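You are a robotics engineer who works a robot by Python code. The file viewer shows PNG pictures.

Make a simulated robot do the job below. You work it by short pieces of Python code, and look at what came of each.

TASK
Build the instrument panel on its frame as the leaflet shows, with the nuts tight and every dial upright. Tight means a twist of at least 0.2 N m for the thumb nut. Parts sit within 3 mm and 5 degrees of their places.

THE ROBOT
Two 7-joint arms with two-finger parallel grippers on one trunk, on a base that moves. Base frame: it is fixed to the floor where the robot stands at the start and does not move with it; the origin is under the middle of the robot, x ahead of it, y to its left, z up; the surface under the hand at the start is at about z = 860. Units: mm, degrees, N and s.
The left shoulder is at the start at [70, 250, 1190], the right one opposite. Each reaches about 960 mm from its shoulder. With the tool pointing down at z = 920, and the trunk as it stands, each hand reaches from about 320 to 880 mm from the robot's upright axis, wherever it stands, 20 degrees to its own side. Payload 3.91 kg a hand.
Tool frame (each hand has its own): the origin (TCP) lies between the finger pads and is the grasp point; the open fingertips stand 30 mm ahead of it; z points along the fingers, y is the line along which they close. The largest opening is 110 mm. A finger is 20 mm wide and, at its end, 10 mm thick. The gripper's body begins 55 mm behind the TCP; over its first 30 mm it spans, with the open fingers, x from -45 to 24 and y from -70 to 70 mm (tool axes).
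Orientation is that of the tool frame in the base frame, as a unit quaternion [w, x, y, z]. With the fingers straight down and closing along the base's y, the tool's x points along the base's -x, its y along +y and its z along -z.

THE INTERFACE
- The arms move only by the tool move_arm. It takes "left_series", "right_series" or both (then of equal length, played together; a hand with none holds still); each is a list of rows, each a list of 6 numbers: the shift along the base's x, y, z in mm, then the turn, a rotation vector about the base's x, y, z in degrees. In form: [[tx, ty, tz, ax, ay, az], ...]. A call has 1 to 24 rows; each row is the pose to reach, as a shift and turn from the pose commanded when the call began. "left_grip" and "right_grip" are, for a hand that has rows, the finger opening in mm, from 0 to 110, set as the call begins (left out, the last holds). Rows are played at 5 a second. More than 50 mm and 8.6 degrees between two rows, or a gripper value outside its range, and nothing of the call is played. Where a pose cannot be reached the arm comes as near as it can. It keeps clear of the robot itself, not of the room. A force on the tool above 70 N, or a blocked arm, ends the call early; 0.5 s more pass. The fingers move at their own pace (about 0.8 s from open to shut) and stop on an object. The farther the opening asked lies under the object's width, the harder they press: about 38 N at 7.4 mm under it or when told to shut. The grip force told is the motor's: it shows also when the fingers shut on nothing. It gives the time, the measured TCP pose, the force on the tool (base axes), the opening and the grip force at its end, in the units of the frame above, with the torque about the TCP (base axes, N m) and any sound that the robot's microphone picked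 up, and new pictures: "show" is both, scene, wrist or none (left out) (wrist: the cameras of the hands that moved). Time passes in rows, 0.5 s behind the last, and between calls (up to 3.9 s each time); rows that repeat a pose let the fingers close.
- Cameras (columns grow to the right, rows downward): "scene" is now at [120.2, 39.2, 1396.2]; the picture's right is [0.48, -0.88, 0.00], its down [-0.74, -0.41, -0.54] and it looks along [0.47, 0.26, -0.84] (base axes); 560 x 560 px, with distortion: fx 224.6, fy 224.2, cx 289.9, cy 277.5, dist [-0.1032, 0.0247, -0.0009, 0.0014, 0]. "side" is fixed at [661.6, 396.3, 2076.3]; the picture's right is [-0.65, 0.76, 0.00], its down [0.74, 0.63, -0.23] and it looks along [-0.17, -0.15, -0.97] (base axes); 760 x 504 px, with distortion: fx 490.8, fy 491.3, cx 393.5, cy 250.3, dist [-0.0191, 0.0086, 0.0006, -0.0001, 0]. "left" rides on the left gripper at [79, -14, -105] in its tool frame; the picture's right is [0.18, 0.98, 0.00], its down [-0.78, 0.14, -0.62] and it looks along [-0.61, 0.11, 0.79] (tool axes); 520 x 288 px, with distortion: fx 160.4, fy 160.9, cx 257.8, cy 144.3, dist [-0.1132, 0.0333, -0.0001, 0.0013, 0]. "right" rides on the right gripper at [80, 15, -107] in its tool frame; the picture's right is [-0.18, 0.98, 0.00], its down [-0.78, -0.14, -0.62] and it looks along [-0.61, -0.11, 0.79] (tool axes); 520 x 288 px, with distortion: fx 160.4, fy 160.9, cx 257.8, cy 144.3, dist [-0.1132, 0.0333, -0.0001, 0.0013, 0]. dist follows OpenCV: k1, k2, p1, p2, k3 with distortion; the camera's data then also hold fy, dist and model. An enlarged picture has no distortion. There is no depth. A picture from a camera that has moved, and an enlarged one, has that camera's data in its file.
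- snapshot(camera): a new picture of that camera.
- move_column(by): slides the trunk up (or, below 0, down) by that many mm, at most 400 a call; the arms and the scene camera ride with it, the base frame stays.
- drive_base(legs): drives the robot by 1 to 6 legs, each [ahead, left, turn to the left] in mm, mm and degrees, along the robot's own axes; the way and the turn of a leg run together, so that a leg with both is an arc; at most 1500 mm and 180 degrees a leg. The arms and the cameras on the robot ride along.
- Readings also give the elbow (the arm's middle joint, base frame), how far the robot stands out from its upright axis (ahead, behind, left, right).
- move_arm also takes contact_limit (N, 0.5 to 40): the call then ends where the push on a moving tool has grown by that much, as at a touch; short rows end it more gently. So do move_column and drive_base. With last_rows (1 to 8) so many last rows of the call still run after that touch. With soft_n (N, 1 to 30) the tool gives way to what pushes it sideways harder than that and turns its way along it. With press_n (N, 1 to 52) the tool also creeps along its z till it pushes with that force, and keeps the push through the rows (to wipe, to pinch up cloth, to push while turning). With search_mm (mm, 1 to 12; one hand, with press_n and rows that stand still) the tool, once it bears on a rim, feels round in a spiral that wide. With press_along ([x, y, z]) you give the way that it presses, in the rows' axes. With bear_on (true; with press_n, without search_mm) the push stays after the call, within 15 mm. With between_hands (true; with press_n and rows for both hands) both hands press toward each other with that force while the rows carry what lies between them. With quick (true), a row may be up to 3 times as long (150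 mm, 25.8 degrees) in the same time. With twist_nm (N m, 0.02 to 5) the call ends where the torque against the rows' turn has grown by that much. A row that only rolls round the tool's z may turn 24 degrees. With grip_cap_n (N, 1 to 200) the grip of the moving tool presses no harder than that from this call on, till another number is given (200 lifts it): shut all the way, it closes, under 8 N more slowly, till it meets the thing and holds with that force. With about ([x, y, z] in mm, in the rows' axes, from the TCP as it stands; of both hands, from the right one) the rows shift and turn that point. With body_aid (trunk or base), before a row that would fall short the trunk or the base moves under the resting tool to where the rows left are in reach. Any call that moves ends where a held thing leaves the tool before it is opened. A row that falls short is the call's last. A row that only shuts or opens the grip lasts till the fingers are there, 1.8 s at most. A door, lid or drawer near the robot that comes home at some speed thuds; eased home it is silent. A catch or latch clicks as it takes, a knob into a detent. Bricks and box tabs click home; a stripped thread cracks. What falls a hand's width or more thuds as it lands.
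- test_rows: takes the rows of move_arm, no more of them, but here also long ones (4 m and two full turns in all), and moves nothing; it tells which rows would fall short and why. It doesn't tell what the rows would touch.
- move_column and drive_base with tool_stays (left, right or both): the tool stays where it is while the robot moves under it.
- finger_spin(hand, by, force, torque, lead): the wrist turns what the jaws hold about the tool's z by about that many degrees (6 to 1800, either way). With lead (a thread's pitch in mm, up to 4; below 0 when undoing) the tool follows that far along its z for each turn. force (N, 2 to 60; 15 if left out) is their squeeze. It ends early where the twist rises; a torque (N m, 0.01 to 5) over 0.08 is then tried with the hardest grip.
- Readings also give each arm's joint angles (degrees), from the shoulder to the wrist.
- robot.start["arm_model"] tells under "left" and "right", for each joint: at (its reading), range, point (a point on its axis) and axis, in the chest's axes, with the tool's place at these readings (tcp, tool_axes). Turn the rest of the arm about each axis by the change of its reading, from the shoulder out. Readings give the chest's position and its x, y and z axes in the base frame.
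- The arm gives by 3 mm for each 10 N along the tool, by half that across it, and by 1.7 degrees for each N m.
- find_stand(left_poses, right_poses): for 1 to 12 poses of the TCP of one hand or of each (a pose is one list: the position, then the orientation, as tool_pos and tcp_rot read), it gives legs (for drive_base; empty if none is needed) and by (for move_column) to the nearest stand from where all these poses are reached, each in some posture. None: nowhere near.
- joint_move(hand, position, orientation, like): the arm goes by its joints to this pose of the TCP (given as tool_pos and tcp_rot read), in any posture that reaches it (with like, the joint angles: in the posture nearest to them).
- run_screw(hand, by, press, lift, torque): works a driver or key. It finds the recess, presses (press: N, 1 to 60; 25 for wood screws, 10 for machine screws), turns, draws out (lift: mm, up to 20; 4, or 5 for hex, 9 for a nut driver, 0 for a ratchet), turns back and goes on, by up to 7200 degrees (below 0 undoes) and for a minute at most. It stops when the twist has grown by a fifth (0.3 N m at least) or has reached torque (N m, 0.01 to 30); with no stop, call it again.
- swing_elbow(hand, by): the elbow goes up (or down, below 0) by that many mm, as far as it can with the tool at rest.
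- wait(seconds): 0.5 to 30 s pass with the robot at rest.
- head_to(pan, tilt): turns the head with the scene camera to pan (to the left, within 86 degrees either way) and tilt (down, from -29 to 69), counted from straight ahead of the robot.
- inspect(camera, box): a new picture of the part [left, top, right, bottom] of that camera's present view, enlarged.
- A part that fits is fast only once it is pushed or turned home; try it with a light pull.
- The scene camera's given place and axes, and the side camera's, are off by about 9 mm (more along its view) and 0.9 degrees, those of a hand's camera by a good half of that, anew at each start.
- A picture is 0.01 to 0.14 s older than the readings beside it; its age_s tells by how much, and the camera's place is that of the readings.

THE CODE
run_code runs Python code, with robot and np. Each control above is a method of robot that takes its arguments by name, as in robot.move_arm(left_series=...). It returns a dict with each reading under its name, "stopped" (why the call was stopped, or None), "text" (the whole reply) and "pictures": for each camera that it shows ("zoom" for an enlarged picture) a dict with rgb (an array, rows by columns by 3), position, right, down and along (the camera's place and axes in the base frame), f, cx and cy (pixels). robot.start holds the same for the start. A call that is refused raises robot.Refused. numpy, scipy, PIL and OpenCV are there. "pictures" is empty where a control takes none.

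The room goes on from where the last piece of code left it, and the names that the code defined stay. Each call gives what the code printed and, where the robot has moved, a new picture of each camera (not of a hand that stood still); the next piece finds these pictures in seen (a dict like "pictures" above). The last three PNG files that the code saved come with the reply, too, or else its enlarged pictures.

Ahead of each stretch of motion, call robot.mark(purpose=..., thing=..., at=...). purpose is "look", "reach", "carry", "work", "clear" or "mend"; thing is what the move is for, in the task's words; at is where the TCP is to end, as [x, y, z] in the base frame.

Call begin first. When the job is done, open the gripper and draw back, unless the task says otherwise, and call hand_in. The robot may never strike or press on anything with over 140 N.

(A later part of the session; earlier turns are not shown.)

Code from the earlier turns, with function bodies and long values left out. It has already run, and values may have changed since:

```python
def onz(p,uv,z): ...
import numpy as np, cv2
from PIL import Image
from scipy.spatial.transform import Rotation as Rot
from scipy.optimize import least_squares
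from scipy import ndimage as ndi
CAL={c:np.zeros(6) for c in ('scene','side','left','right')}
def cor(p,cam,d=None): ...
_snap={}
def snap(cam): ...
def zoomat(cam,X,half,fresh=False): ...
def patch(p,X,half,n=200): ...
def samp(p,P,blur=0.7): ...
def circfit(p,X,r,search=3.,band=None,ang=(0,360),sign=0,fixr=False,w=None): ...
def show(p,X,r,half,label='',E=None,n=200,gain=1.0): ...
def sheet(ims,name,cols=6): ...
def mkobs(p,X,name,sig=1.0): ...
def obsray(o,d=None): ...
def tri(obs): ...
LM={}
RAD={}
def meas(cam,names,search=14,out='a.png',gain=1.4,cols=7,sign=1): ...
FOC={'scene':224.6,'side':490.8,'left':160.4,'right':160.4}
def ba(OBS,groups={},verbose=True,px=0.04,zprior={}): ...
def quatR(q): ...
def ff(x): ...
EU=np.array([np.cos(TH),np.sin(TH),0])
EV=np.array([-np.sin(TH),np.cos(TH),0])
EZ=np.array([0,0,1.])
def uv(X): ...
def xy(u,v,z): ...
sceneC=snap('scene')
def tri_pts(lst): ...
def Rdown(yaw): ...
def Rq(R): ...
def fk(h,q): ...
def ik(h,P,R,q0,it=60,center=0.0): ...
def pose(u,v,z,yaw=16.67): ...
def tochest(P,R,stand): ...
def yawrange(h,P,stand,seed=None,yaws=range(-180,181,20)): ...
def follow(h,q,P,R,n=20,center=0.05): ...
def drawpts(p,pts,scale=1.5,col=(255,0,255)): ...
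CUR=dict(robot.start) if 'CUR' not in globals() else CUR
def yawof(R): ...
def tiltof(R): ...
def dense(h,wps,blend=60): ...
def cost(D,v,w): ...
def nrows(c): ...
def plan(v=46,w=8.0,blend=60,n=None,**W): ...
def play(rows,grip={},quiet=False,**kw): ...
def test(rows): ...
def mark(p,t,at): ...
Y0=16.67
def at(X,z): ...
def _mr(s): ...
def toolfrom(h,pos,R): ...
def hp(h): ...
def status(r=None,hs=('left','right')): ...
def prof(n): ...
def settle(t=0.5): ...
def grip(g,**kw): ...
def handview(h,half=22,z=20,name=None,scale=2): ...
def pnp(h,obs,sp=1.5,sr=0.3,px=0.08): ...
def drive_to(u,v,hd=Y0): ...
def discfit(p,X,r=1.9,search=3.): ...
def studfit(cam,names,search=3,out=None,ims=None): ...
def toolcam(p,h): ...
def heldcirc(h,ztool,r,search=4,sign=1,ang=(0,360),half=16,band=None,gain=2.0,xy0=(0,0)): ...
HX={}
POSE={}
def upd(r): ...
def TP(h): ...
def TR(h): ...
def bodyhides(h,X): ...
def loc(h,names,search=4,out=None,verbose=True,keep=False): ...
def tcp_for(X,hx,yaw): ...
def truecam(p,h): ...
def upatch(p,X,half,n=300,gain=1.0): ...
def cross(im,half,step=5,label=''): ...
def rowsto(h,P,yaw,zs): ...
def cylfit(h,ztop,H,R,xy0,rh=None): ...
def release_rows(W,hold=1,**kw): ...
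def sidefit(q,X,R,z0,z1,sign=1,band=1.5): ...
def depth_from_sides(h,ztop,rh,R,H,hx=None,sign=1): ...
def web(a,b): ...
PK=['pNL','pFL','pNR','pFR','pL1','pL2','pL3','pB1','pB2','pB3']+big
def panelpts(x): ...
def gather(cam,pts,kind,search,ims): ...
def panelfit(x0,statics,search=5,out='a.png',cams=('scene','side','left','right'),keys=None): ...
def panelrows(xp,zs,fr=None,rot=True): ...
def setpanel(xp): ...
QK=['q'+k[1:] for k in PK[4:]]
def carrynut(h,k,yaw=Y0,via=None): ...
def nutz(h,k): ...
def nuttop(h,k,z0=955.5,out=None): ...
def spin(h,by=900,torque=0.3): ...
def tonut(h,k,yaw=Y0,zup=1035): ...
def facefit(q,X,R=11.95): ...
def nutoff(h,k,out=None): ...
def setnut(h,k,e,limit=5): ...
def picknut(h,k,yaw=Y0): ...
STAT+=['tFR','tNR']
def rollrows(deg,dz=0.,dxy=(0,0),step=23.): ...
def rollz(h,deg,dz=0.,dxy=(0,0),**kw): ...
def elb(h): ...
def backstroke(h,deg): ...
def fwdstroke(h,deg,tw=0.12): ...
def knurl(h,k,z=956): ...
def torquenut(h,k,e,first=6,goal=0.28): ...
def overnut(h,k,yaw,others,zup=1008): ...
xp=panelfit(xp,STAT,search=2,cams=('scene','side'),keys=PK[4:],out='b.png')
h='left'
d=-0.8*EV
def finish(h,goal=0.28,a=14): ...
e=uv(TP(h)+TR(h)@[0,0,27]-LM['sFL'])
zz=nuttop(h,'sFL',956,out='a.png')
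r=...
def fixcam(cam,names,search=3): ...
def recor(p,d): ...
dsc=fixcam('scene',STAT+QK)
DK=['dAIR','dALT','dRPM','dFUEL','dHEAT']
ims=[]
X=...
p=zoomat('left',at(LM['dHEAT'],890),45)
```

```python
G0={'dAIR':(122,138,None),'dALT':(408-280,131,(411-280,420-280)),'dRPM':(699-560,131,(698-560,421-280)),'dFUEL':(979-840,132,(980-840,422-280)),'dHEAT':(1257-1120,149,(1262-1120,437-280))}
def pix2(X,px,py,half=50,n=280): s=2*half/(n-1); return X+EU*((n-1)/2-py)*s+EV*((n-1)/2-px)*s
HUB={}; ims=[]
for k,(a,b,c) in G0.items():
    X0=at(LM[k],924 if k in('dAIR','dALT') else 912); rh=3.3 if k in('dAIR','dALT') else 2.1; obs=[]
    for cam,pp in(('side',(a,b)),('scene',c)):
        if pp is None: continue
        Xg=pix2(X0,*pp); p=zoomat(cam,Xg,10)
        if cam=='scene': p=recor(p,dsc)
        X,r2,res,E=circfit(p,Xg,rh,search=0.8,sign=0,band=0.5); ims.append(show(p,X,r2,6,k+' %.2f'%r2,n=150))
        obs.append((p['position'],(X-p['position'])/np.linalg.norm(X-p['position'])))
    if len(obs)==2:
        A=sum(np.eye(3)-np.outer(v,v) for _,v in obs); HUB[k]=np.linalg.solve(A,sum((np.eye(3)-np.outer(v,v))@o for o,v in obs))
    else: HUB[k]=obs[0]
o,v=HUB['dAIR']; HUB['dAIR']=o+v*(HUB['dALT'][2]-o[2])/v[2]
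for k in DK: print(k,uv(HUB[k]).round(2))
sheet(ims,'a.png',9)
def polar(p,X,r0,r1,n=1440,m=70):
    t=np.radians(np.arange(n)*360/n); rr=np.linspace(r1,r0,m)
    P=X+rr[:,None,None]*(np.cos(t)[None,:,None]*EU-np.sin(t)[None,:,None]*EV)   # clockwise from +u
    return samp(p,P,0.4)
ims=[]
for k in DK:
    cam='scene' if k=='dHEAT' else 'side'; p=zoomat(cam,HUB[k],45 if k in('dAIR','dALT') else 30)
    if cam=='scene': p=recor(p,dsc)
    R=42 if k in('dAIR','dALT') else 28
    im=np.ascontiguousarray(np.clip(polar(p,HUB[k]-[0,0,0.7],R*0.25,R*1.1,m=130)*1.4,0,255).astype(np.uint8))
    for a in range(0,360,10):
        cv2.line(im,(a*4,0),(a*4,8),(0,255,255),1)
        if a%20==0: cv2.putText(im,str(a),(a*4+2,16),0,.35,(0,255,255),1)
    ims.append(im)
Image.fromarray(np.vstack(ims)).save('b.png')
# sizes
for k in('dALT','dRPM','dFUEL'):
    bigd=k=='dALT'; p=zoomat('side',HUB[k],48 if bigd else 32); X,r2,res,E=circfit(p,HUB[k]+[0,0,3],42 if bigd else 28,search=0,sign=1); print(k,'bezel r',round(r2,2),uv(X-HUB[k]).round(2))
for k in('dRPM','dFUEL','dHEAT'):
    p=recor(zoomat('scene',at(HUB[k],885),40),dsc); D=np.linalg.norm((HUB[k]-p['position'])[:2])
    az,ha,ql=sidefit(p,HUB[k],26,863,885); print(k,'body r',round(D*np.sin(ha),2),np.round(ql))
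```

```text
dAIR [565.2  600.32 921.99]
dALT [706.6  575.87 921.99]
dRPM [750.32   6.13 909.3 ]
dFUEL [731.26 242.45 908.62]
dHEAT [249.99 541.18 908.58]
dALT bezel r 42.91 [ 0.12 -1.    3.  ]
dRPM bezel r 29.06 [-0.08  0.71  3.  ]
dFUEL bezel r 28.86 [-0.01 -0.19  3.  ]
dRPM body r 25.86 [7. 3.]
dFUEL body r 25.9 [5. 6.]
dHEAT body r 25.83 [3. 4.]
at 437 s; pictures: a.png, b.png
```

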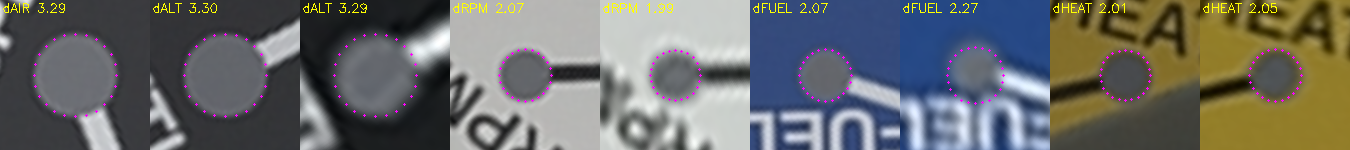

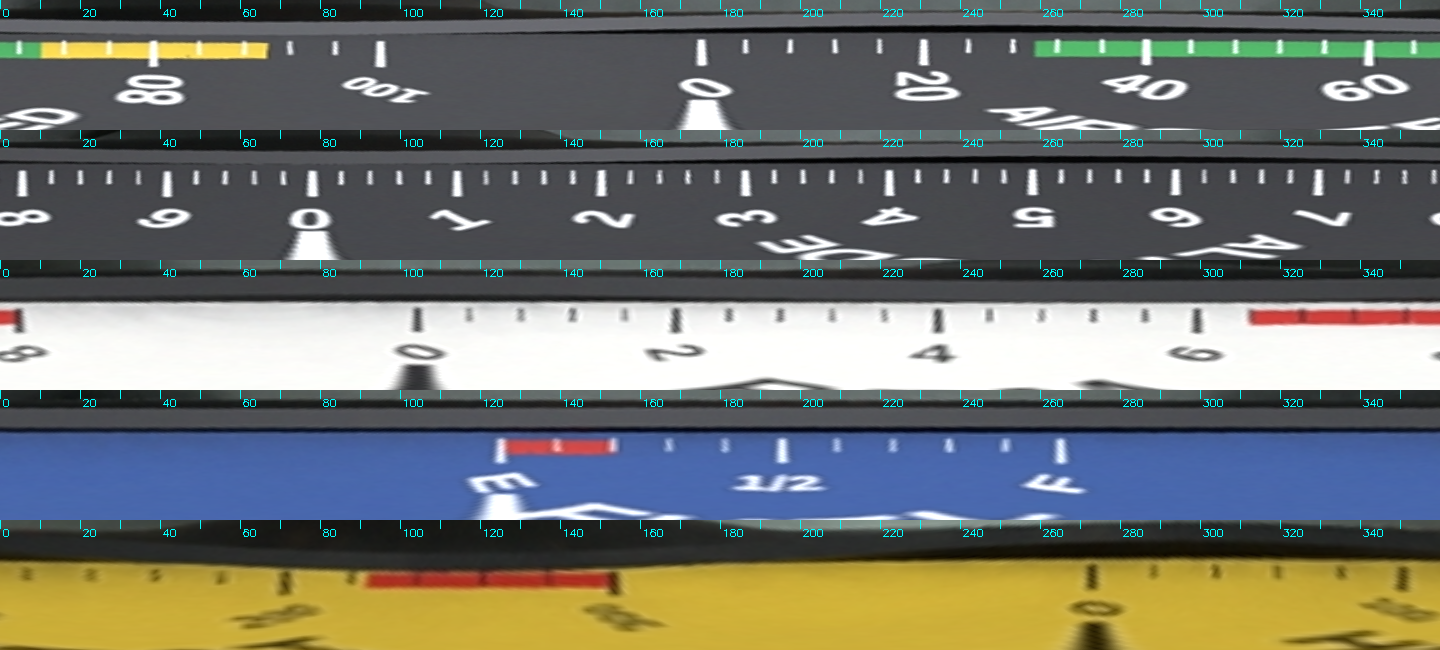

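```python
DROT={'dAIR':-44.75,'dALT':78.0,'dRPM':-125.7,'dFUEL':-164.6,'dHEAT':33.1}
def sideview(p,X,R,z0,z1,s=8,gain=2.5):
    """picture on the upright plane through the axis, square to the line of sight"""
    c=p['position']; d=at(X-c,0); d/=np.linalg.norm(d); e=np.cross(d,EZ)
    zz=np.arange(z1,z0,-1/s); ss=np.arange(-R-8,R+8,1/s)
    P=at(X,0)+zz[:,None,None]*EZ+ss[None,:,None]*e
    im=np.ascontiguousarray((samp(p,P,0.3)*gain).clip(0,255).astype(np.uint8))
    for z in range(int(z0/5+1)*5,int(z1),5): cv2.line(im,(0,int((z1-z)*s)),(25,int((z1-z)*s)),(255,255,0),1); cv2.putText(im,str(z),(27,int((z1-z)*s)+4),0,.4,(255,255,0),1)
    return im
def surf(p,X,R,z0,z1,s=10,gain=3.5,span=60):
    """the cylinder's near surface, unrolled"""
    c=p['position']; d=c-X; a0=np.arctan2(d[1],d[0]); zz=np.arange(z1,z0,-1/s); t=a0+np.radians(np.linspace(-span,span,330))
    P=at(X,0)+zz[:,None,None]*EZ+R*np.stack([np.cos(t),np.sin(t),0*t],-1)[None]
    im=np.ascontiguousarray((samp(p,P,0.6)*gain).clip(0,255).astype(np.uint8))
    for z in range(int(z0/5+1)*5,int(z1),5): cv2.line(im,(0,int((z1-z)*s)),(25,int((z1-z)*s)),(255,255,0),1); cv2.putText(im,str(z),(27,int((z1-z)*s)+4),0,.4,(255,255,0),1)
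    return im
loc('left',STAT+QK,search=5)
a=surf(truecam(zoomat('left',at(HUB['dHEAT'],890),45),'left'),HUB['dHEAT'],29,850,930)
b=surf(recor(zoomat('scene',at(HUB['dRPM'],890),45),dsc),HUB['dRPM'],29,850,930)
c=surf(recor(zoomat('scene',at(HUB['dRPM'],890),45),dsc),HUB['dRPM'],25.9,850,930)
p0=cor(sceneC if 'nom' not in sceneC else sceneC,'scene') if False else None
import glob
def oldpic(i):
    f=sorted(glob.glob('pics/%03d_*'%i)); return f
print(sorted(glob.glob('pics/0[01]*'))[:40])
Image.fromarray(np.hstack([a,b,c])).save('a.png')
```

```text
left true uvz [325.16 295.98 974.33] yaw -165.43 tilt [0.02 0.6 ] corr [ 2.26  1.38  0.27  0.08 -0.01  0.65] maxres 0.05 ['scrFL', 'qB1', 'qB2', 'qFUEL']
['pics/000_left.json', 'pics/000_left.png', 'pics/000_right.json', 'pics/000_right.png', 'pics/000_scene.json', 'pics/000_scene.png', 'pics/000_side.json', 'pics/000_side.png', 'pics/001_left.json', 'pics/001_left.png', 'pics/001_right.json', 'pics/001_right.png', 'pics/001_scene.json', 'pics/001_scene.png', 'pics/001_side.json', 'pics/001_side.png', 'pics/002_zoom.json', 'pics/002_zoom.png', 'pics/003_zoom.json', 'pics/003_zoom.png', 'pics/004_zoom.json', 'pics/004_zoom.png', 'pics/005_zoom.json', 'pics/005_zoom.png', 'pics/006_zoom.json', 'pics/006_zoom.png', 'pics/007_zoom.json', 'pics/007_zoom.png', 'pics/008_zoom.json', 'pics/008_zoom.png', 'pics/009_zoom.json', 'pics/009_zoom.png', 'pics/010_zoom.json', 'pics/010_zoom.png', 'pics/011_zoom.json', 'pics/011_zoom.png', 'pics/012_zoom.json', 'pics/012_zoom.png', 'pics/013_zoom.json', 'pics/013_zoom.png']
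at 437 s; pictures: a.png
```

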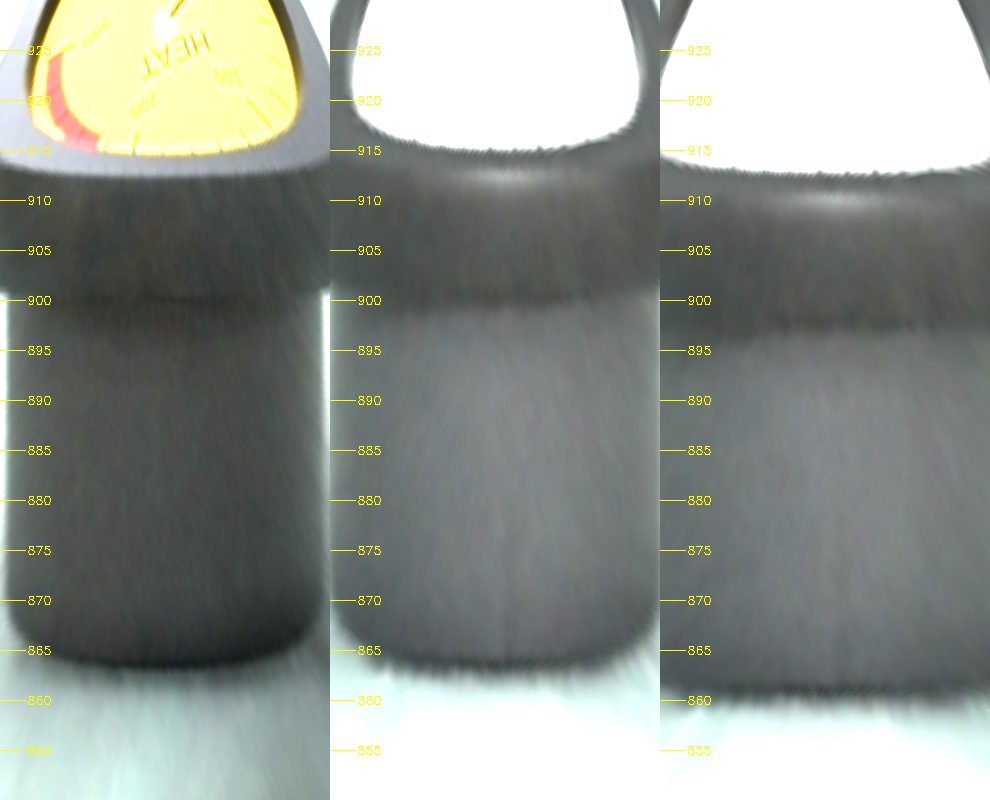

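```python
DIM={k:(dict(rb=43,r=40,H=54,rh=3.3,hub=922.0,tcp=945.5) if k in('dAIR','dALT') else dict(rb=29,r=26,H=41,rh=2.07,hub=908.7,tcp=932.2)) for k in DK}
for k in DK: LM[k]=at(HUB[k],DIM[k]['hub']); RAD[k]=DIM[k]['rh']
def hubintool(h,k,zt=None,search=4,xy0=(0,0)):
    zt=TP(h)[2]-LM[k][2] if zt is None else zt
    p=zoomat(h,TP(h)+TR(h)@[xy0[0],xy0[1],zt],14); q=toolcam(p,h)
    X,r2,res=discfit(q,[-xy0[0],xy0[1],-zt],RAD[k],search)
    return np.array([-X[0],X[1],zt]),r2,res,show(q,X,r2,10,'%.2f %.2f r%.2f'%(-X[0],X[1],r2),n=260,gain=1.5)
def hubloc(h,k):
    """hand pose from the dial's hub, for the last stretch down"""
    p=zoomat(h,LM[k],14); X,r2,res=discfit(p,LM[k],RAD[k],5)
    P,R,x,e=pnp(h,[mkobs(p,X,k)]); POSE[h]=(P,R); print('hub r %.2f res %.2f'%(r2,res),'tcp - hub',uv(P-LM[k]).round(2),'yaw %.2f'%yawof(R)); return res<0.1
h='left'; k='dAIR'; ypick=Y0-70
mark('clear','thumb nut',at(TP(h),1020)); P=TP(h); y=yawof(TR(h))
r=grip({h:46})
rows=plan(blend=[20,40],left=[(at(P,1025),y+5),(at(LM[k],1025),ypick),(at(LM[k],975),ypick)]); test(rows)
mark('reach','airspeed dial',at(LM[k],945))
rows1={h:rows[h]}
r=play(rows,grip={h:104}); r=settle(); hubloc(h,k); print(elb(h))
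```

```text
left joints allow a turn about the tool's z of: [70.0, -270.0]
left uvz [322.74 296.32 975.21] yaw -166.62 tilt [-0.08  0.59] F [-0.3, -0.5, -0.8] T [-0.01, 0.01, -0.01] w 46.3 gf 0.1 q [78, 52, -88, 138, 80, -91, -98] elb z 1163.0
every row is in reach
left joints allow a turn about the tool's z of: [120.0, -220.0]
left uvz [565.67 601.18 974.01] yaw -53.44 tilt [0.17 0.22] F [0.0, 0.2, -0.4] T [-0.01, 0.0, 0.01] w 103.6 gf 0.1 q [80, 64, -83, 85, 86, -88, -50] elb z 1182.3
hub r 3.30 res 0.02 tcp - hub [ 1.07  1.16 52.31] yaw -53.42
[ 208.  715. 1182.]
at 442 s; pictures: scene, left, side, 1598_zoom.png
```

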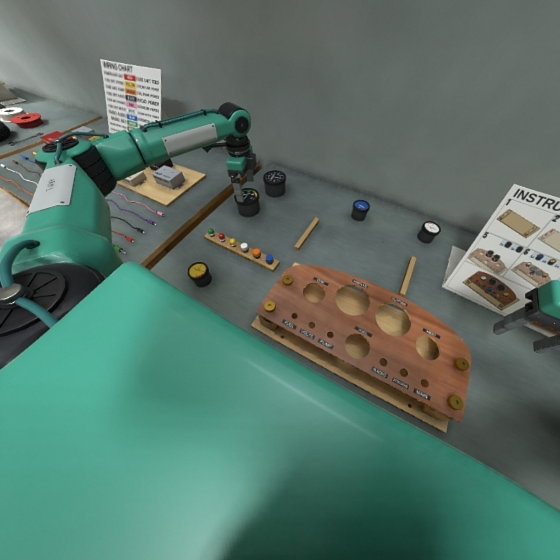

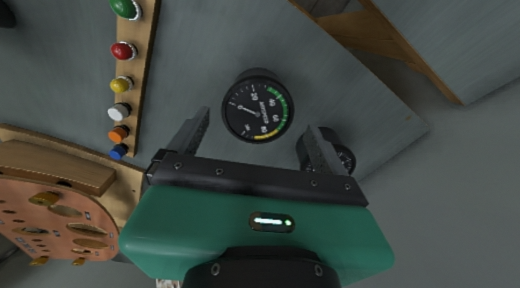

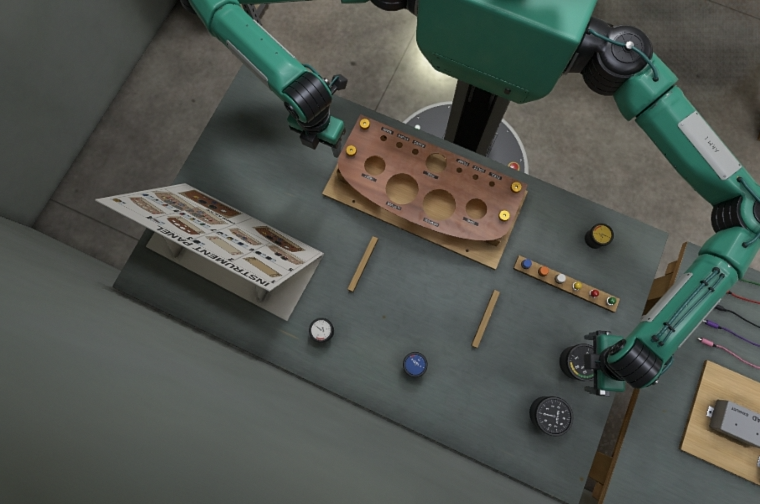

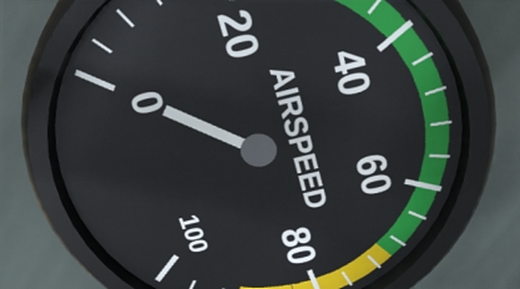

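```python
xp=panelfit(xp,['scrFL','scrFR','scrNL','scrNR'],search=2,cams=('scene','side'),keys=PK[4:],out='b.png'); setpanel(xp); ZQ=xp[2]
dsc=fixcam('scene',['scrNL','scrNR']+QK)
def tri2(k,X0,r,search=1.0,**kw):
    obs=[]; ims=[]
    for cam in('side','scene'):
        p=zoomat(cam,X0,r+6)
        if cam=='scene': p=recor(p,dsc)
        X,r2,res,E=circfit(p,X0,r,search=search,**kw); obs.append((p['position'],(X-p['position'])/np.linalg.norm(X-p['position']))); ims.append(show(p,X,r2,r+4,k,n=150))
    A=sum(np.eye(3)-np.outer(v,v) for _,v in obs); return np.linalg.solve(A,sum((np.eye(3)-np.outer(v,v))@o for o,v in obs)),ims
for k in('tFL','tNL','tFR','tNR'):
    X,_=tri2(k,LM[k],3.38,sign=1); print(k,uv(X-LM['s'+k[1:]]).round(2),'top above panel',round(X[2]-ZQ,2))
    if np.linalg.norm(X-LM[k])<1: LM[k]=X
a=surf(recor(zoomat('scene',at(LM['dALT'],895),60),dsc),LM['dALT'],43,850,930)
b=surf(truecam(zoomat('left',at(LM['dAIR'],895),60),'left'),LM['dAIR'],43,850,930,span=50)
Image.fromarray(np.hstack([a,b])).save('a.png')
ims=[]
for cam in('side','scene','left'):
    X=xy(400,515,895); p=zoomat(cam,X,100)
    p=recor(p,dsc) if cam=='scene' else truecam(p,'left') if cam=='left' else p
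    ims.append(cross(upatch(p,X,150,1200,1.4),150,10,cam)[450:750])
Image.fromarray(np.vstack(ims)).save('c.png')
```

```text
panel [282.85  91.12 939.82] rot(u,v,z) [ 0.004  0.013 -0.141] sd [0.05 0.05 0.13 0.05 0.09 0.02] n {'scene': (11, 2), 'side': (9, 2)} med 0.027
  hole NL - stud top [  0.73   0.2  -12.52]
  hole FL - stud top [  0.68  -0.06 -12.53]
  hole NR - stud top [ -0.33   0.2  -12.55]
  hole FR - stud top [ -0.36  -0.05 -12.57]
scene fix [-0.27  0.1  -0.11  0.02  0.03 -0.02] 13 0.018
tFL [0.11 0.04 3.31] top above panel 15.84
tNL [0.07 0.09 3.22] top above panel 15.76
tFR [-0.01  0.    3.36] top above panel 15.91
tNR [-0.05  0.13  3.47] top above panel 16.02
at 442 s; pictures: b.png, a.png, c.png
```

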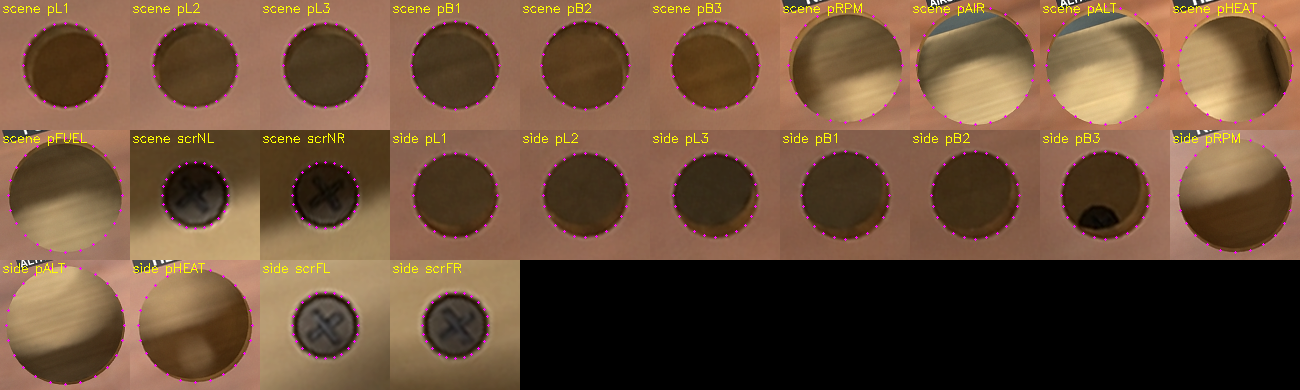

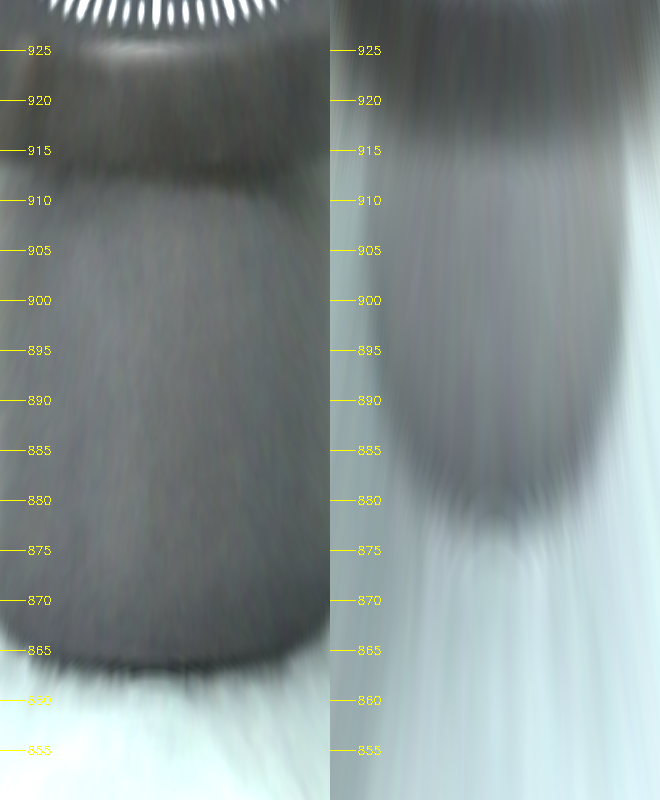

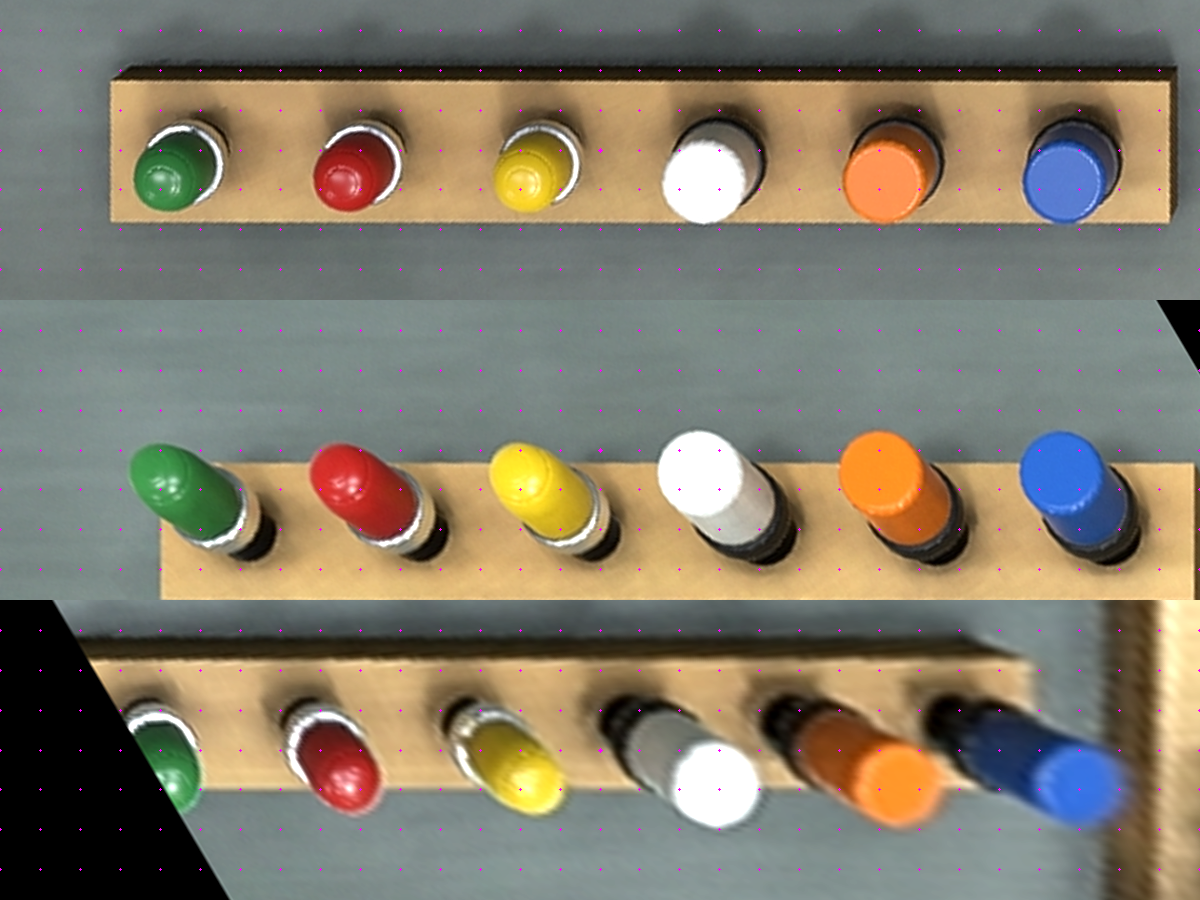

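```python
def pickdial(h,k,yaw):
    X=LM[k]; D=DIM[k]
    r=play(plan(v=13,blend=4,**{h:[(at(X,D['tcp']+16),yaw),(at(X,D['tcp']),yaw)]}))
    if r['stopped']: return False
    hubloc(h,k); z1=TP(h)[2]-X[2]
    r=grip({h:2*D['rb']-11})
    zs=[z1,TP(h)[2]-X[2],CUR[h+'_tool_pos'][2]-X[2],D['tcp']-X[2]]; zt=float(np.mean(zs)); print(np.round(zs,2))
    Xh,r2,res,im=hubintool(h,k,zt); HX[h]=Xh; print('hub in tool',Xh.round(2),round(r2,3),round(res,3))
    GY[h]=yawof(TR(h)); GT[h]=TR(h).T@[0,0,-1.]     # yaw at the grasp, and the dial's axis in the tool
    return True
GY={}; GT={}
def dialangle(h,k,out=None):
    """clockwise angle of the needle from the tool's -x axis"""
    X=HX[h]; p=zoomat(h,TP(h)+TR(h)@X,DIM[k]['rb']*0.8); q=toolcam(p,h)
    t=np.radians(np.arange(0,360,0.25)); R=DIM[k]['rb']; rr=np.linspace(0.15*R,0.36*R,12)
    P=np.array([-X[0],X[1],-X[2]-0.4])+rr[:,None,None]*np.stack([np.cos(t),-np.sin(t),0*t],-1)[None]
    v=samp(q,P,0.5).mean(-1); v=np.abs(v-np.median(v)); s=ndi.gaussian_filter1d(np.percentile(v,20,axis=0),8,mode='wrap')
    return np.degrees(t[s.argmax()])
NEEDLE={'dAIR':-140,'dALT':0,'dRPM':-130,'dFUEL':-70,'dHEAT':-120}   # clockwise from the dial's own up
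def dialbottom(h,k): return HX[h]+GT[h]*(DIM[k]['hub']-858.5)
def dialoff(h,k,out=None):
    loc(h,STAT+[q for q in QK if q!='q'+k[1:] and 'd'+q[1:] not in DONE],search=5,out=out)
    Xh,r2,res,im=hubintool(h,k,HX[h][2],search=1.5,xy0=HX[h][:2])
    e=uv(TP(h)+TR(h)@dialbottom(h,k)-LM['q'+k[1:]]); t=uv(TP(h)+TR(h)@HX[h]-LM['q'+k[1:]])
    up=yawof(TR(h))-dialangle(h,k)+NEEDLE[k]-PYAW; up=(up+180)%360-180
    print('hub now',Xh.round(2),'bottom - hole',e.round(2),'hub - hole',t.round(2),'dial turned by %.2f'%up); return e,up
PYAW=Y0+xp[5]; DONE=[]
def carrydial(h,k,turn,via=None,zup=1068):
    mark('carry',NAME[k],at(LM['q'+k[1:]],ZQ+33))
    yaw=GY[h]+turn+xp[5]; Rt=Rdown(yaw); T=at(LM['q'+k[1:]],ZQ+5)-Rt@dialbottom(h,k); P=TP(h); y=yawof(TR(h))
    zc=T[2]+38
    wp=[(at(P,zc),y+turn*0.1)]+(via or [])+[(at(T,zc),yaw),(T,yaw)]
    rows=plan(v=42,blend=[55]+[60]*len(via or [])+[24],**{h:wp}); test(rows)
    r=play(rows); r=settle(); print(elb(h))
    return dialoff(h,k)
NAME={'dAIR':'airspeed dial','dALT':'altitude dial','dRPM':'RPM dial','dFUEL':'fuel dial','dHEAT':'heat dial'}
if pickdial('left','dAIR',ypick):
    print('needle check',(yawof(TR('left'))-dialangle('left','dAIR')+NEEDLE['dAIR']-Y0+180)%360-180)
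    e,up=carrydial('left','dAIR',DROT['dAIR']); handview('left',55,50,'a.png')
```

```text
left joints allow a turn about the tool's z of: [120.0, -220.0]
left uvz [563.94 600.64 944.66] yaw -53.52 tilt [0.11 0.23] F [-0.2, -0.2, 0.0] T [0.03, 0.01, 0.04] w 103.6 gf 0.0 q [78, 64, -85, 84, 85, -84, -50] elb z 1177.8
hub r 3.30 res 0.02 tcp - hub [ 0.38  0.56 23.03] yaw -53.46
left joints allow a turn about the tool's z of: [120.0, -220.0]
left uvz [565.46 599.52 944.83] yaw -53.43 tilt [-0.19 -0.15] F [0.2, -0.1, 0.4] T [0.07, -0.02, 0.03] w 84.6 gf 34.0 q [78, 64, -85, 84, 86, -84, -50] elb z 1178.2
[23.03 22.83 22.8  23.5 ]
hub in tool [-0.04  0.08 23.04] 3.302 0.018
needle check 46.399365507619166
every row is in reach
left joints allow a turn about the tool's z of: [150.0, -190.0]
left uvz [ 358.74  141.79 1031.27] yaw -98.22 tilt [0.52 0.09] F [-0.4, 1.2, -2.7] T [-0.01, -0.01, -0.02] w 84.6 gf 34.3 q [86, 25, -85, 124, 88, -95, -16] elb z 1194.1
[ 388.  512. 1194.]
left true uvz [ 359.18  142.33 1030.93] yaw -98.29 tilt [0.6  0.06] corr [ 0.2   0.51 -0.14  0.07 -0.04 -0.07] maxres 0.04 ['qL1', 'qL2', 'qL3']
hub now [-0.07  0.09 23.04] bottom - hole [1.46 2.39 4.59] hub - hole [ 1.23  1.49 68.08] dial turned by 1.68
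at 450 s; pictures: scene, left, side, a.png
```

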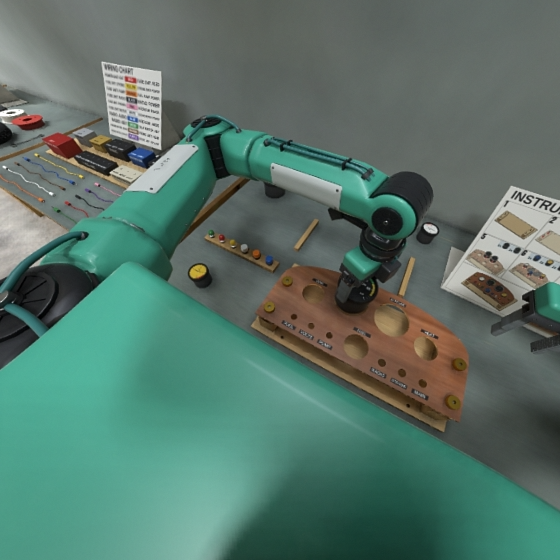

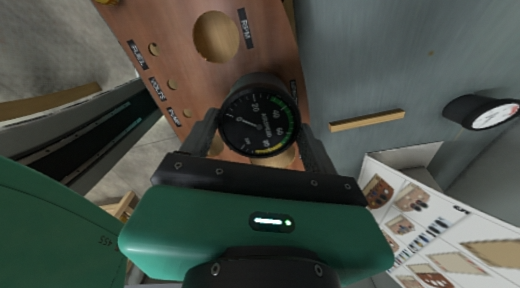

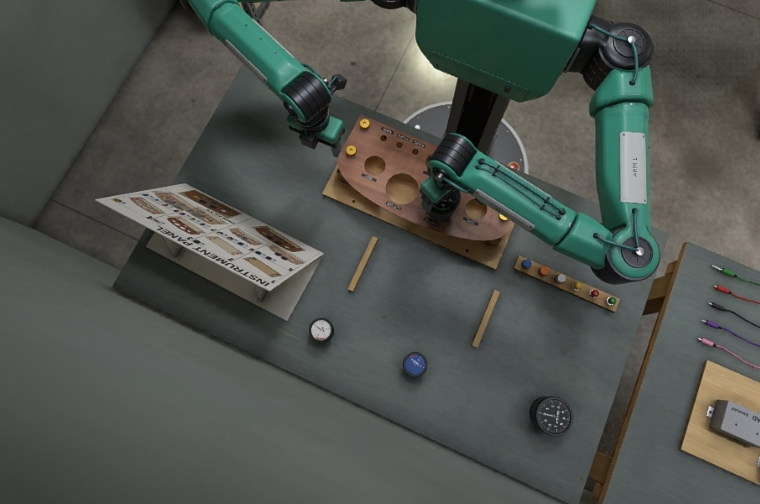

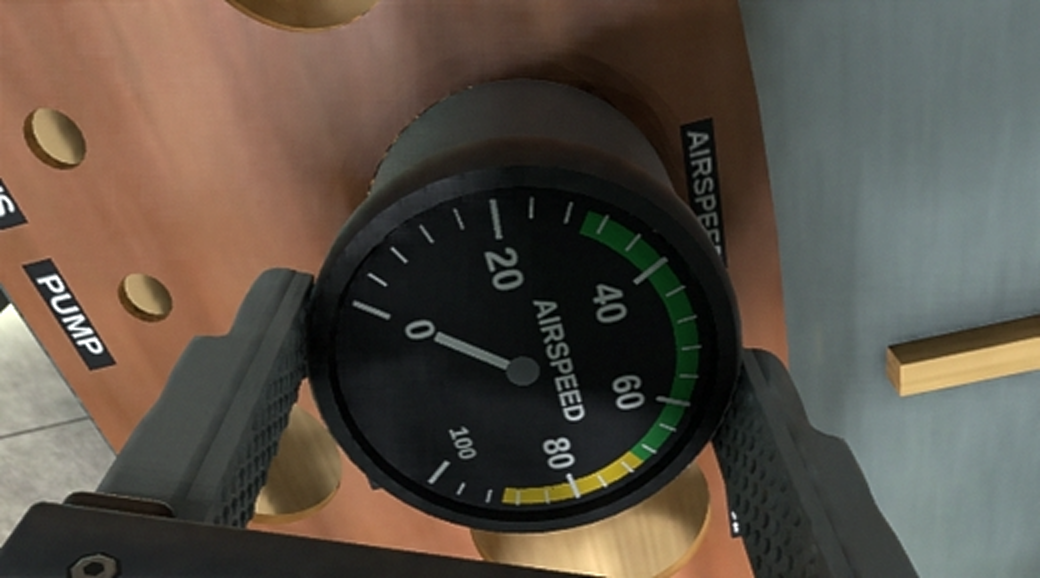

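```python
def dialcheck(h,k):
    D=DIM[k]; B=TP(h)+TR(h)@dialbottom(h,k); d2=fixcam('scene',['scrNL','scrNR','tFR','tNR','tNL','qL1','qL2','qL3','qB1','qB2','qB3'])
    p=recor(zoomat('scene',B+[0,0,15],D['r']+12),d2); c=p['position']; dd=at(B-c,0); L=np.linalg.norm(dd); lat=np.cross(EZ,dd/L); az0=np.arctan2(dd[1],dd[0])
    for z0,z1 in((4,12),(16,26)):
        az,ha,ql=sidefit(p,B,D['r'],B[2]+z0,B[2]+z1,band=2.5); print(' scene: across',round((az-az0)*L,2),'dir',uv(lat)[:2].round(2),'r',round(L*np.sin(ha),2),np.round(ql))
    p=truecam(zoomat(h,B,D['r']+6),h); dd=p['position']-B; a0=np.degrees(np.arctan2(dd[1],dd[0]))
    X,r2,res,E=circfit(p,B+[0,0,1.5],D['r'],search=0,band=2.0,sign=0,ang=(a0-38,a0+38),fixr=True)
    dd=at(dd,0)/np.linalg.norm(dd[:2]); print(' hand: toward camera',round((X-B)@dd,2),'across',round((X-B)@np.cross(EZ,dd),2),'dir',uv(np.cross(EZ,dd))[:2].round(2),round(res,2))
dialcheck('left','dAIR')
p=zoomat('scene',LM['qAIR']+[0,0,20],60); Image.fromarray(np.clip(p['rgb']*1.8,0,255).astype(np.uint8)).resize((900,900),Image.LANCZOS).save('a.png')
```

```text
scene fix [-0.41  0.01  0.06  0.01  0.05 -0.02] 8 0.017
 scene: across 0.06 dir [0.02 1.  ] r 42.15 [6. 1.]
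 scene: across -1.06 dir [0.02 1.  ] r 38.86 [3. 2.]
 hand: toward camera -0.48 across -0.03 dir [-0.97  0.23] 0.09
at 450 s; pictures: a.png
```

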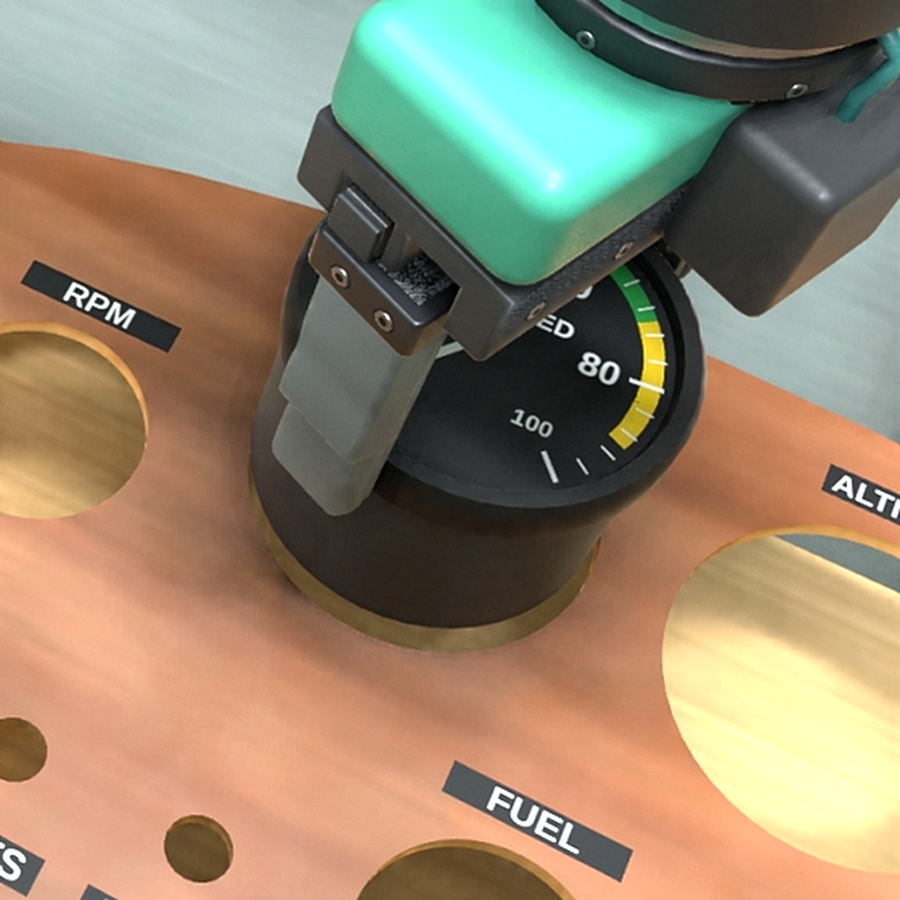

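```python
def upright(h,dyaw=0):
    a=TR(h)@GT[h]; rv=np.cross(a,[0,0,-1.]); return Rot.from_rotvec([0,0,np.radians(dyaw)]).as_matrix()@Rot.from_rotvec(rv).as_matrix()@TR(h)
def insertrows(h,bx,target,zs,dyaw=0):
    """bx: the held thing's lower end in the tool; zs: its heights over target"""
    R=upright(h,dyaw); rv=Rot.from_matrix(R@TR(h).T).as_rotvec(degrees=True); T=target-R@bx; z0=(TP(h)+TR(h)@bx-target)[2]
    return {h:[[round(float(a),3) for a in (*(T+[0,0,min(z,z0)]-TP(h)),*rv)] for z in zs]}
def setdial(h,k,limit=9):
    H=DIM[k]['H']; zs=[4,2.5,1,-0.5,-2,-4,-7]+list(np.arange(-11.5,-H+3,-4.8))+[-H+1,-H-0.5,-H-2,-H-3]
    r=play(insertrows(h,dialbottom(h,k),LM['q'+k[1:]],zs),contact_limit=limit)
    return dialoff(h,k)
e,up=setdial('left','dAIR'); handview('left',55,30,'a.png')
```

```text
left joints allow a turn about the tool's z of: [150.0, -190.0]
left uvz [355.06 140.94 972.52] yaw -98.17 tilt [-0.17  0.17] F [1.3, 2.8, 5.0] T [0.13, 0.12, -0.04] w 84.6 gf 33.9 q [80, 25, -90, 123, 80, -91, -17] elb z 1155.6
left true uvz [357.31 141.28 972.61] yaw -98.23 tilt [-0.23 -0.03] corr [ 1.77  1.1  -0.01 -0.07 -0.21 -0.06] maxres 0.03 ['qL1', 'qL2', 'qL3']
hub now [-0.14  0.05 23.04] bottom - hole [ -0.62   0.1  -53.73] hub - hole [-0.69  0.11  9.77] dial turned by 1.74
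at 454 s; pictures: scene, left, side, a.png
```

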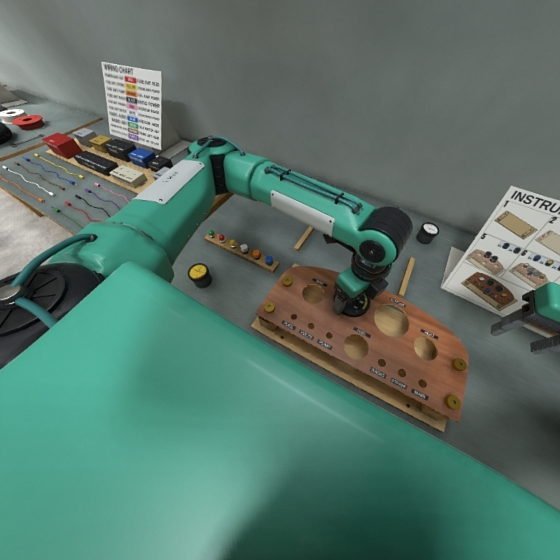

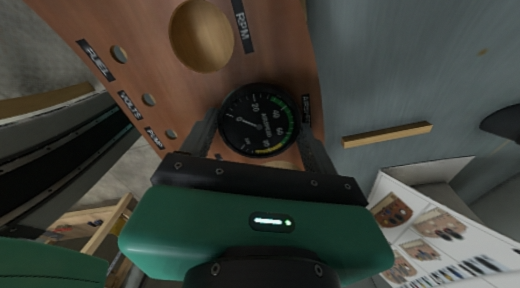

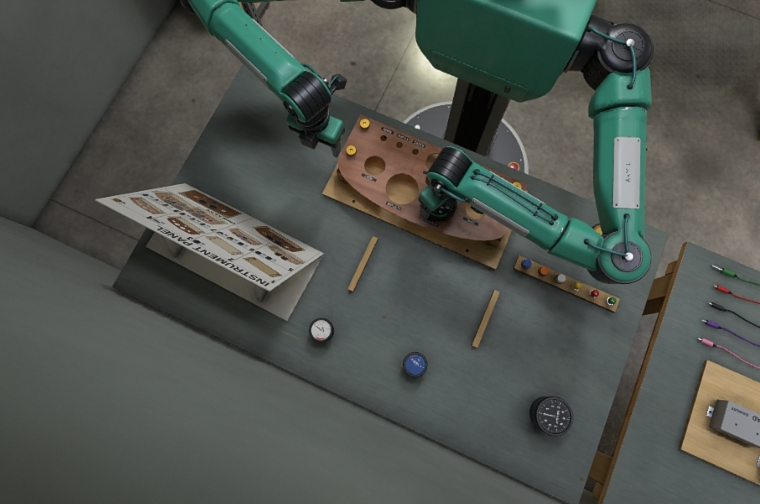

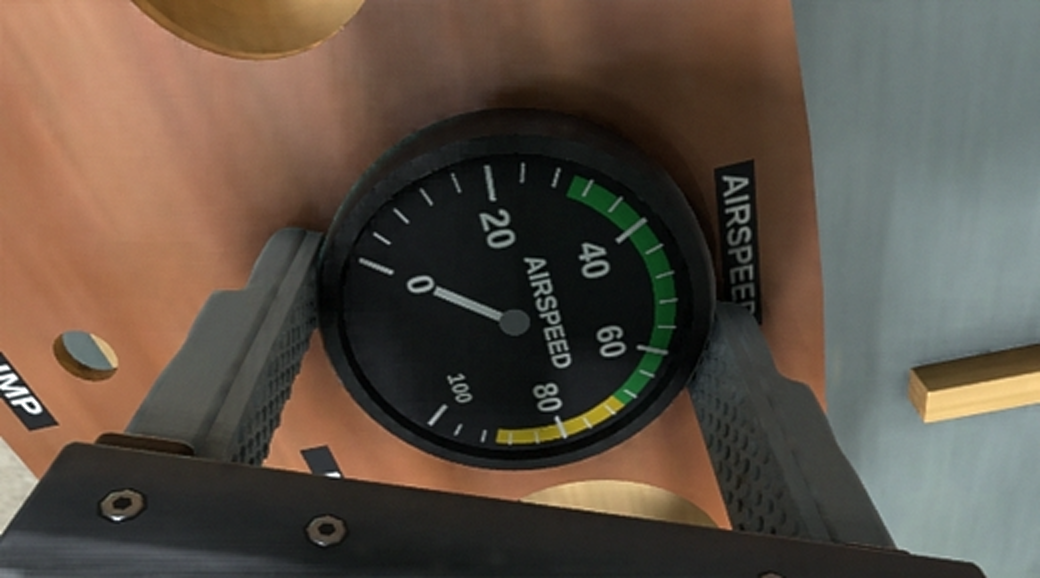

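```python
mark('work','airspeed dial',TP('left'))
r=play({'left':[[0,0,z,0,0,0] for z in(-1.5,-3,-4,-4)]})
e,up=dialoff('left','dAIR')
p=truecam(zoomat('left',TP('left')+TR('left')@HX['left'],40),'left'); Xh=TP('left')+TR('left')@HX['left']
im=np.ascontiguousarray(np.clip(polar(p,Xh-[0,0,0.7],10,46,m=130)*1.8,0,255).astype(np.uint8))
for a in range(0,360,10):
    cv2.line(im,(a*4,0),(a*4,8),(0,255,255),1)
    if a%20==0: cv2.putText(im,str(a),(a*4+2,16),0,.35,(0,255,255),1)
Image.fromarray(im).save('a.png')
```

```text
left joints allow a turn about the tool's z of: [150.0, -190.0]
left uvz [356.22 140.52 972.33] yaw -98.18 tilt [-0.09  0.04] F [0.9, 1.9, 16.0] T [0.23, 0.21, -0.02] w 84.6 gf 34.1 q [80, 25, -90, 123, 80, -91, -17] elb z 1155.6
left true uvz [357.09 141.12 972.27] yaw -98.25 tilt [-0.04 -0.03] corr [ 0.63  0.74  0.01  0.05 -0.06 -0.06] maxres 0.02 ['qL1', 'qL2', 'qL3']
hub now [-0.06  0.1  23.04] bottom - hole [ -0.78   0.22 -54.07] hub - hole [-0.9   0.03  9.43] dial turned by 1.72
at 455 s; pictures: scene, side, a.png
```

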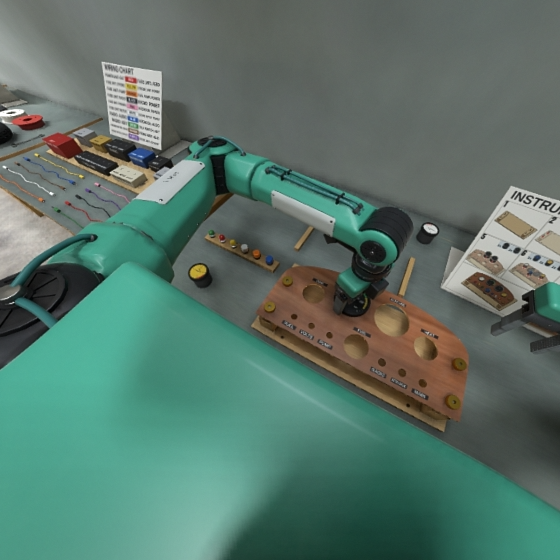

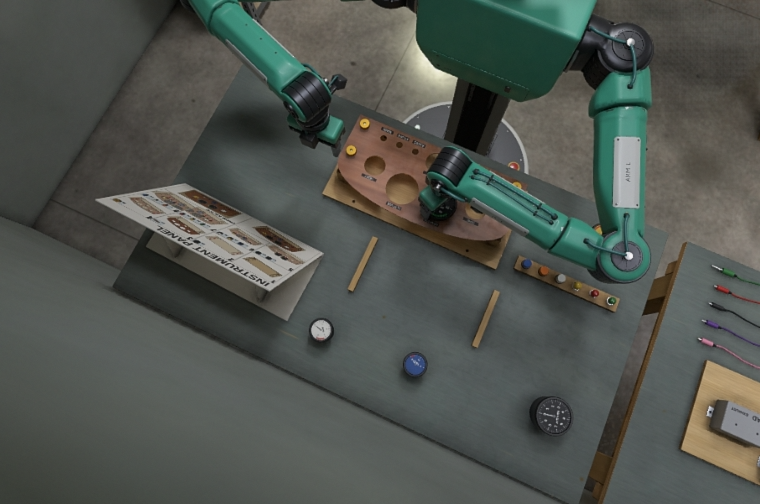

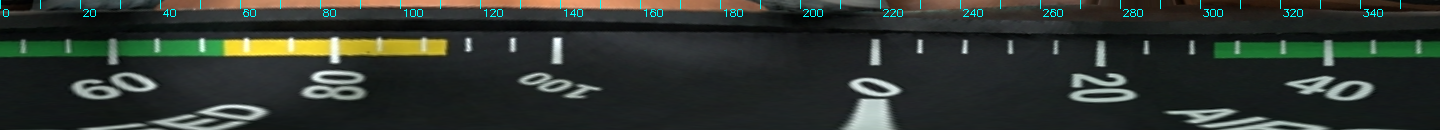

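```python
DONE.append('dAIR'); LM['dAIR']=TP('left')+TR('left')@HX['left']
def letgo(h,w,ease=0.):
    rows=[[0,0,round(ease,2),0,0,0]] if ease>0.3 else None
    if rows: play({h:rows},quiet=True)
    return grip({h:w})
def todial(h,k,yaw,zup=1030,via=None,w=None):
    P=TP(h); y=yawof(TR(h)); D=DIM[k]
    rows=plan(blend=[22]+[60]*len(via or [])+[35],**{h:[(at(P,zup),y)]+(via or [])+[(at(LM[k],zup-15),yaw),(at(LM[k],D['tcp']+30),yaw)]}); test(rows)
    mark('reach',NAME[k],at(LM[k],D['tcp']))
    r=play(rows,grip={h:w or 2*D['rb']+18}); r=settle(); print(elb(h)); return hubloc(h,k)
mark('clear','airspeed dial',at(TP('left'),1030)); letgo('left',100,ease=5.0)
ypick=Y0-120
ok=todial('left','dALT',ypick)
```

```text
left joints allow a turn about the tool's z of: [150.0, -190.0]
left uvz [356.15 139.94 972.6 ] yaw -98.14 tilt [-0.35 -0.15] F [-0.1, -0.1, 0.1] T [-0.02, -0.02, -0.02] w 100.4 gf 0.1 q [80, 25, -90, 123, 80, -91, -17] elb z 1154.7
every row is in reach
left joints allow a turn about the tool's z of: [50.0, -280.0]
left uvz [707.31 576.78 973.97] yaw -103.69 tilt [-0.39  0.14] F [0.9, 0.1, -1.4] T [0.01, -0.03, 0.01] w 103.5 gf 0.1 q [83, 40, -84, 47, 85, -88, -113] elb z 1183.8
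[ 338.  601. 1186.]
hub r 3.29 res 0.03 tcp - hub [ 2.57  0.45 50.55] yaw -103.57
at 461 s; pictures: scene, left, side, 1725_zoom.png
```

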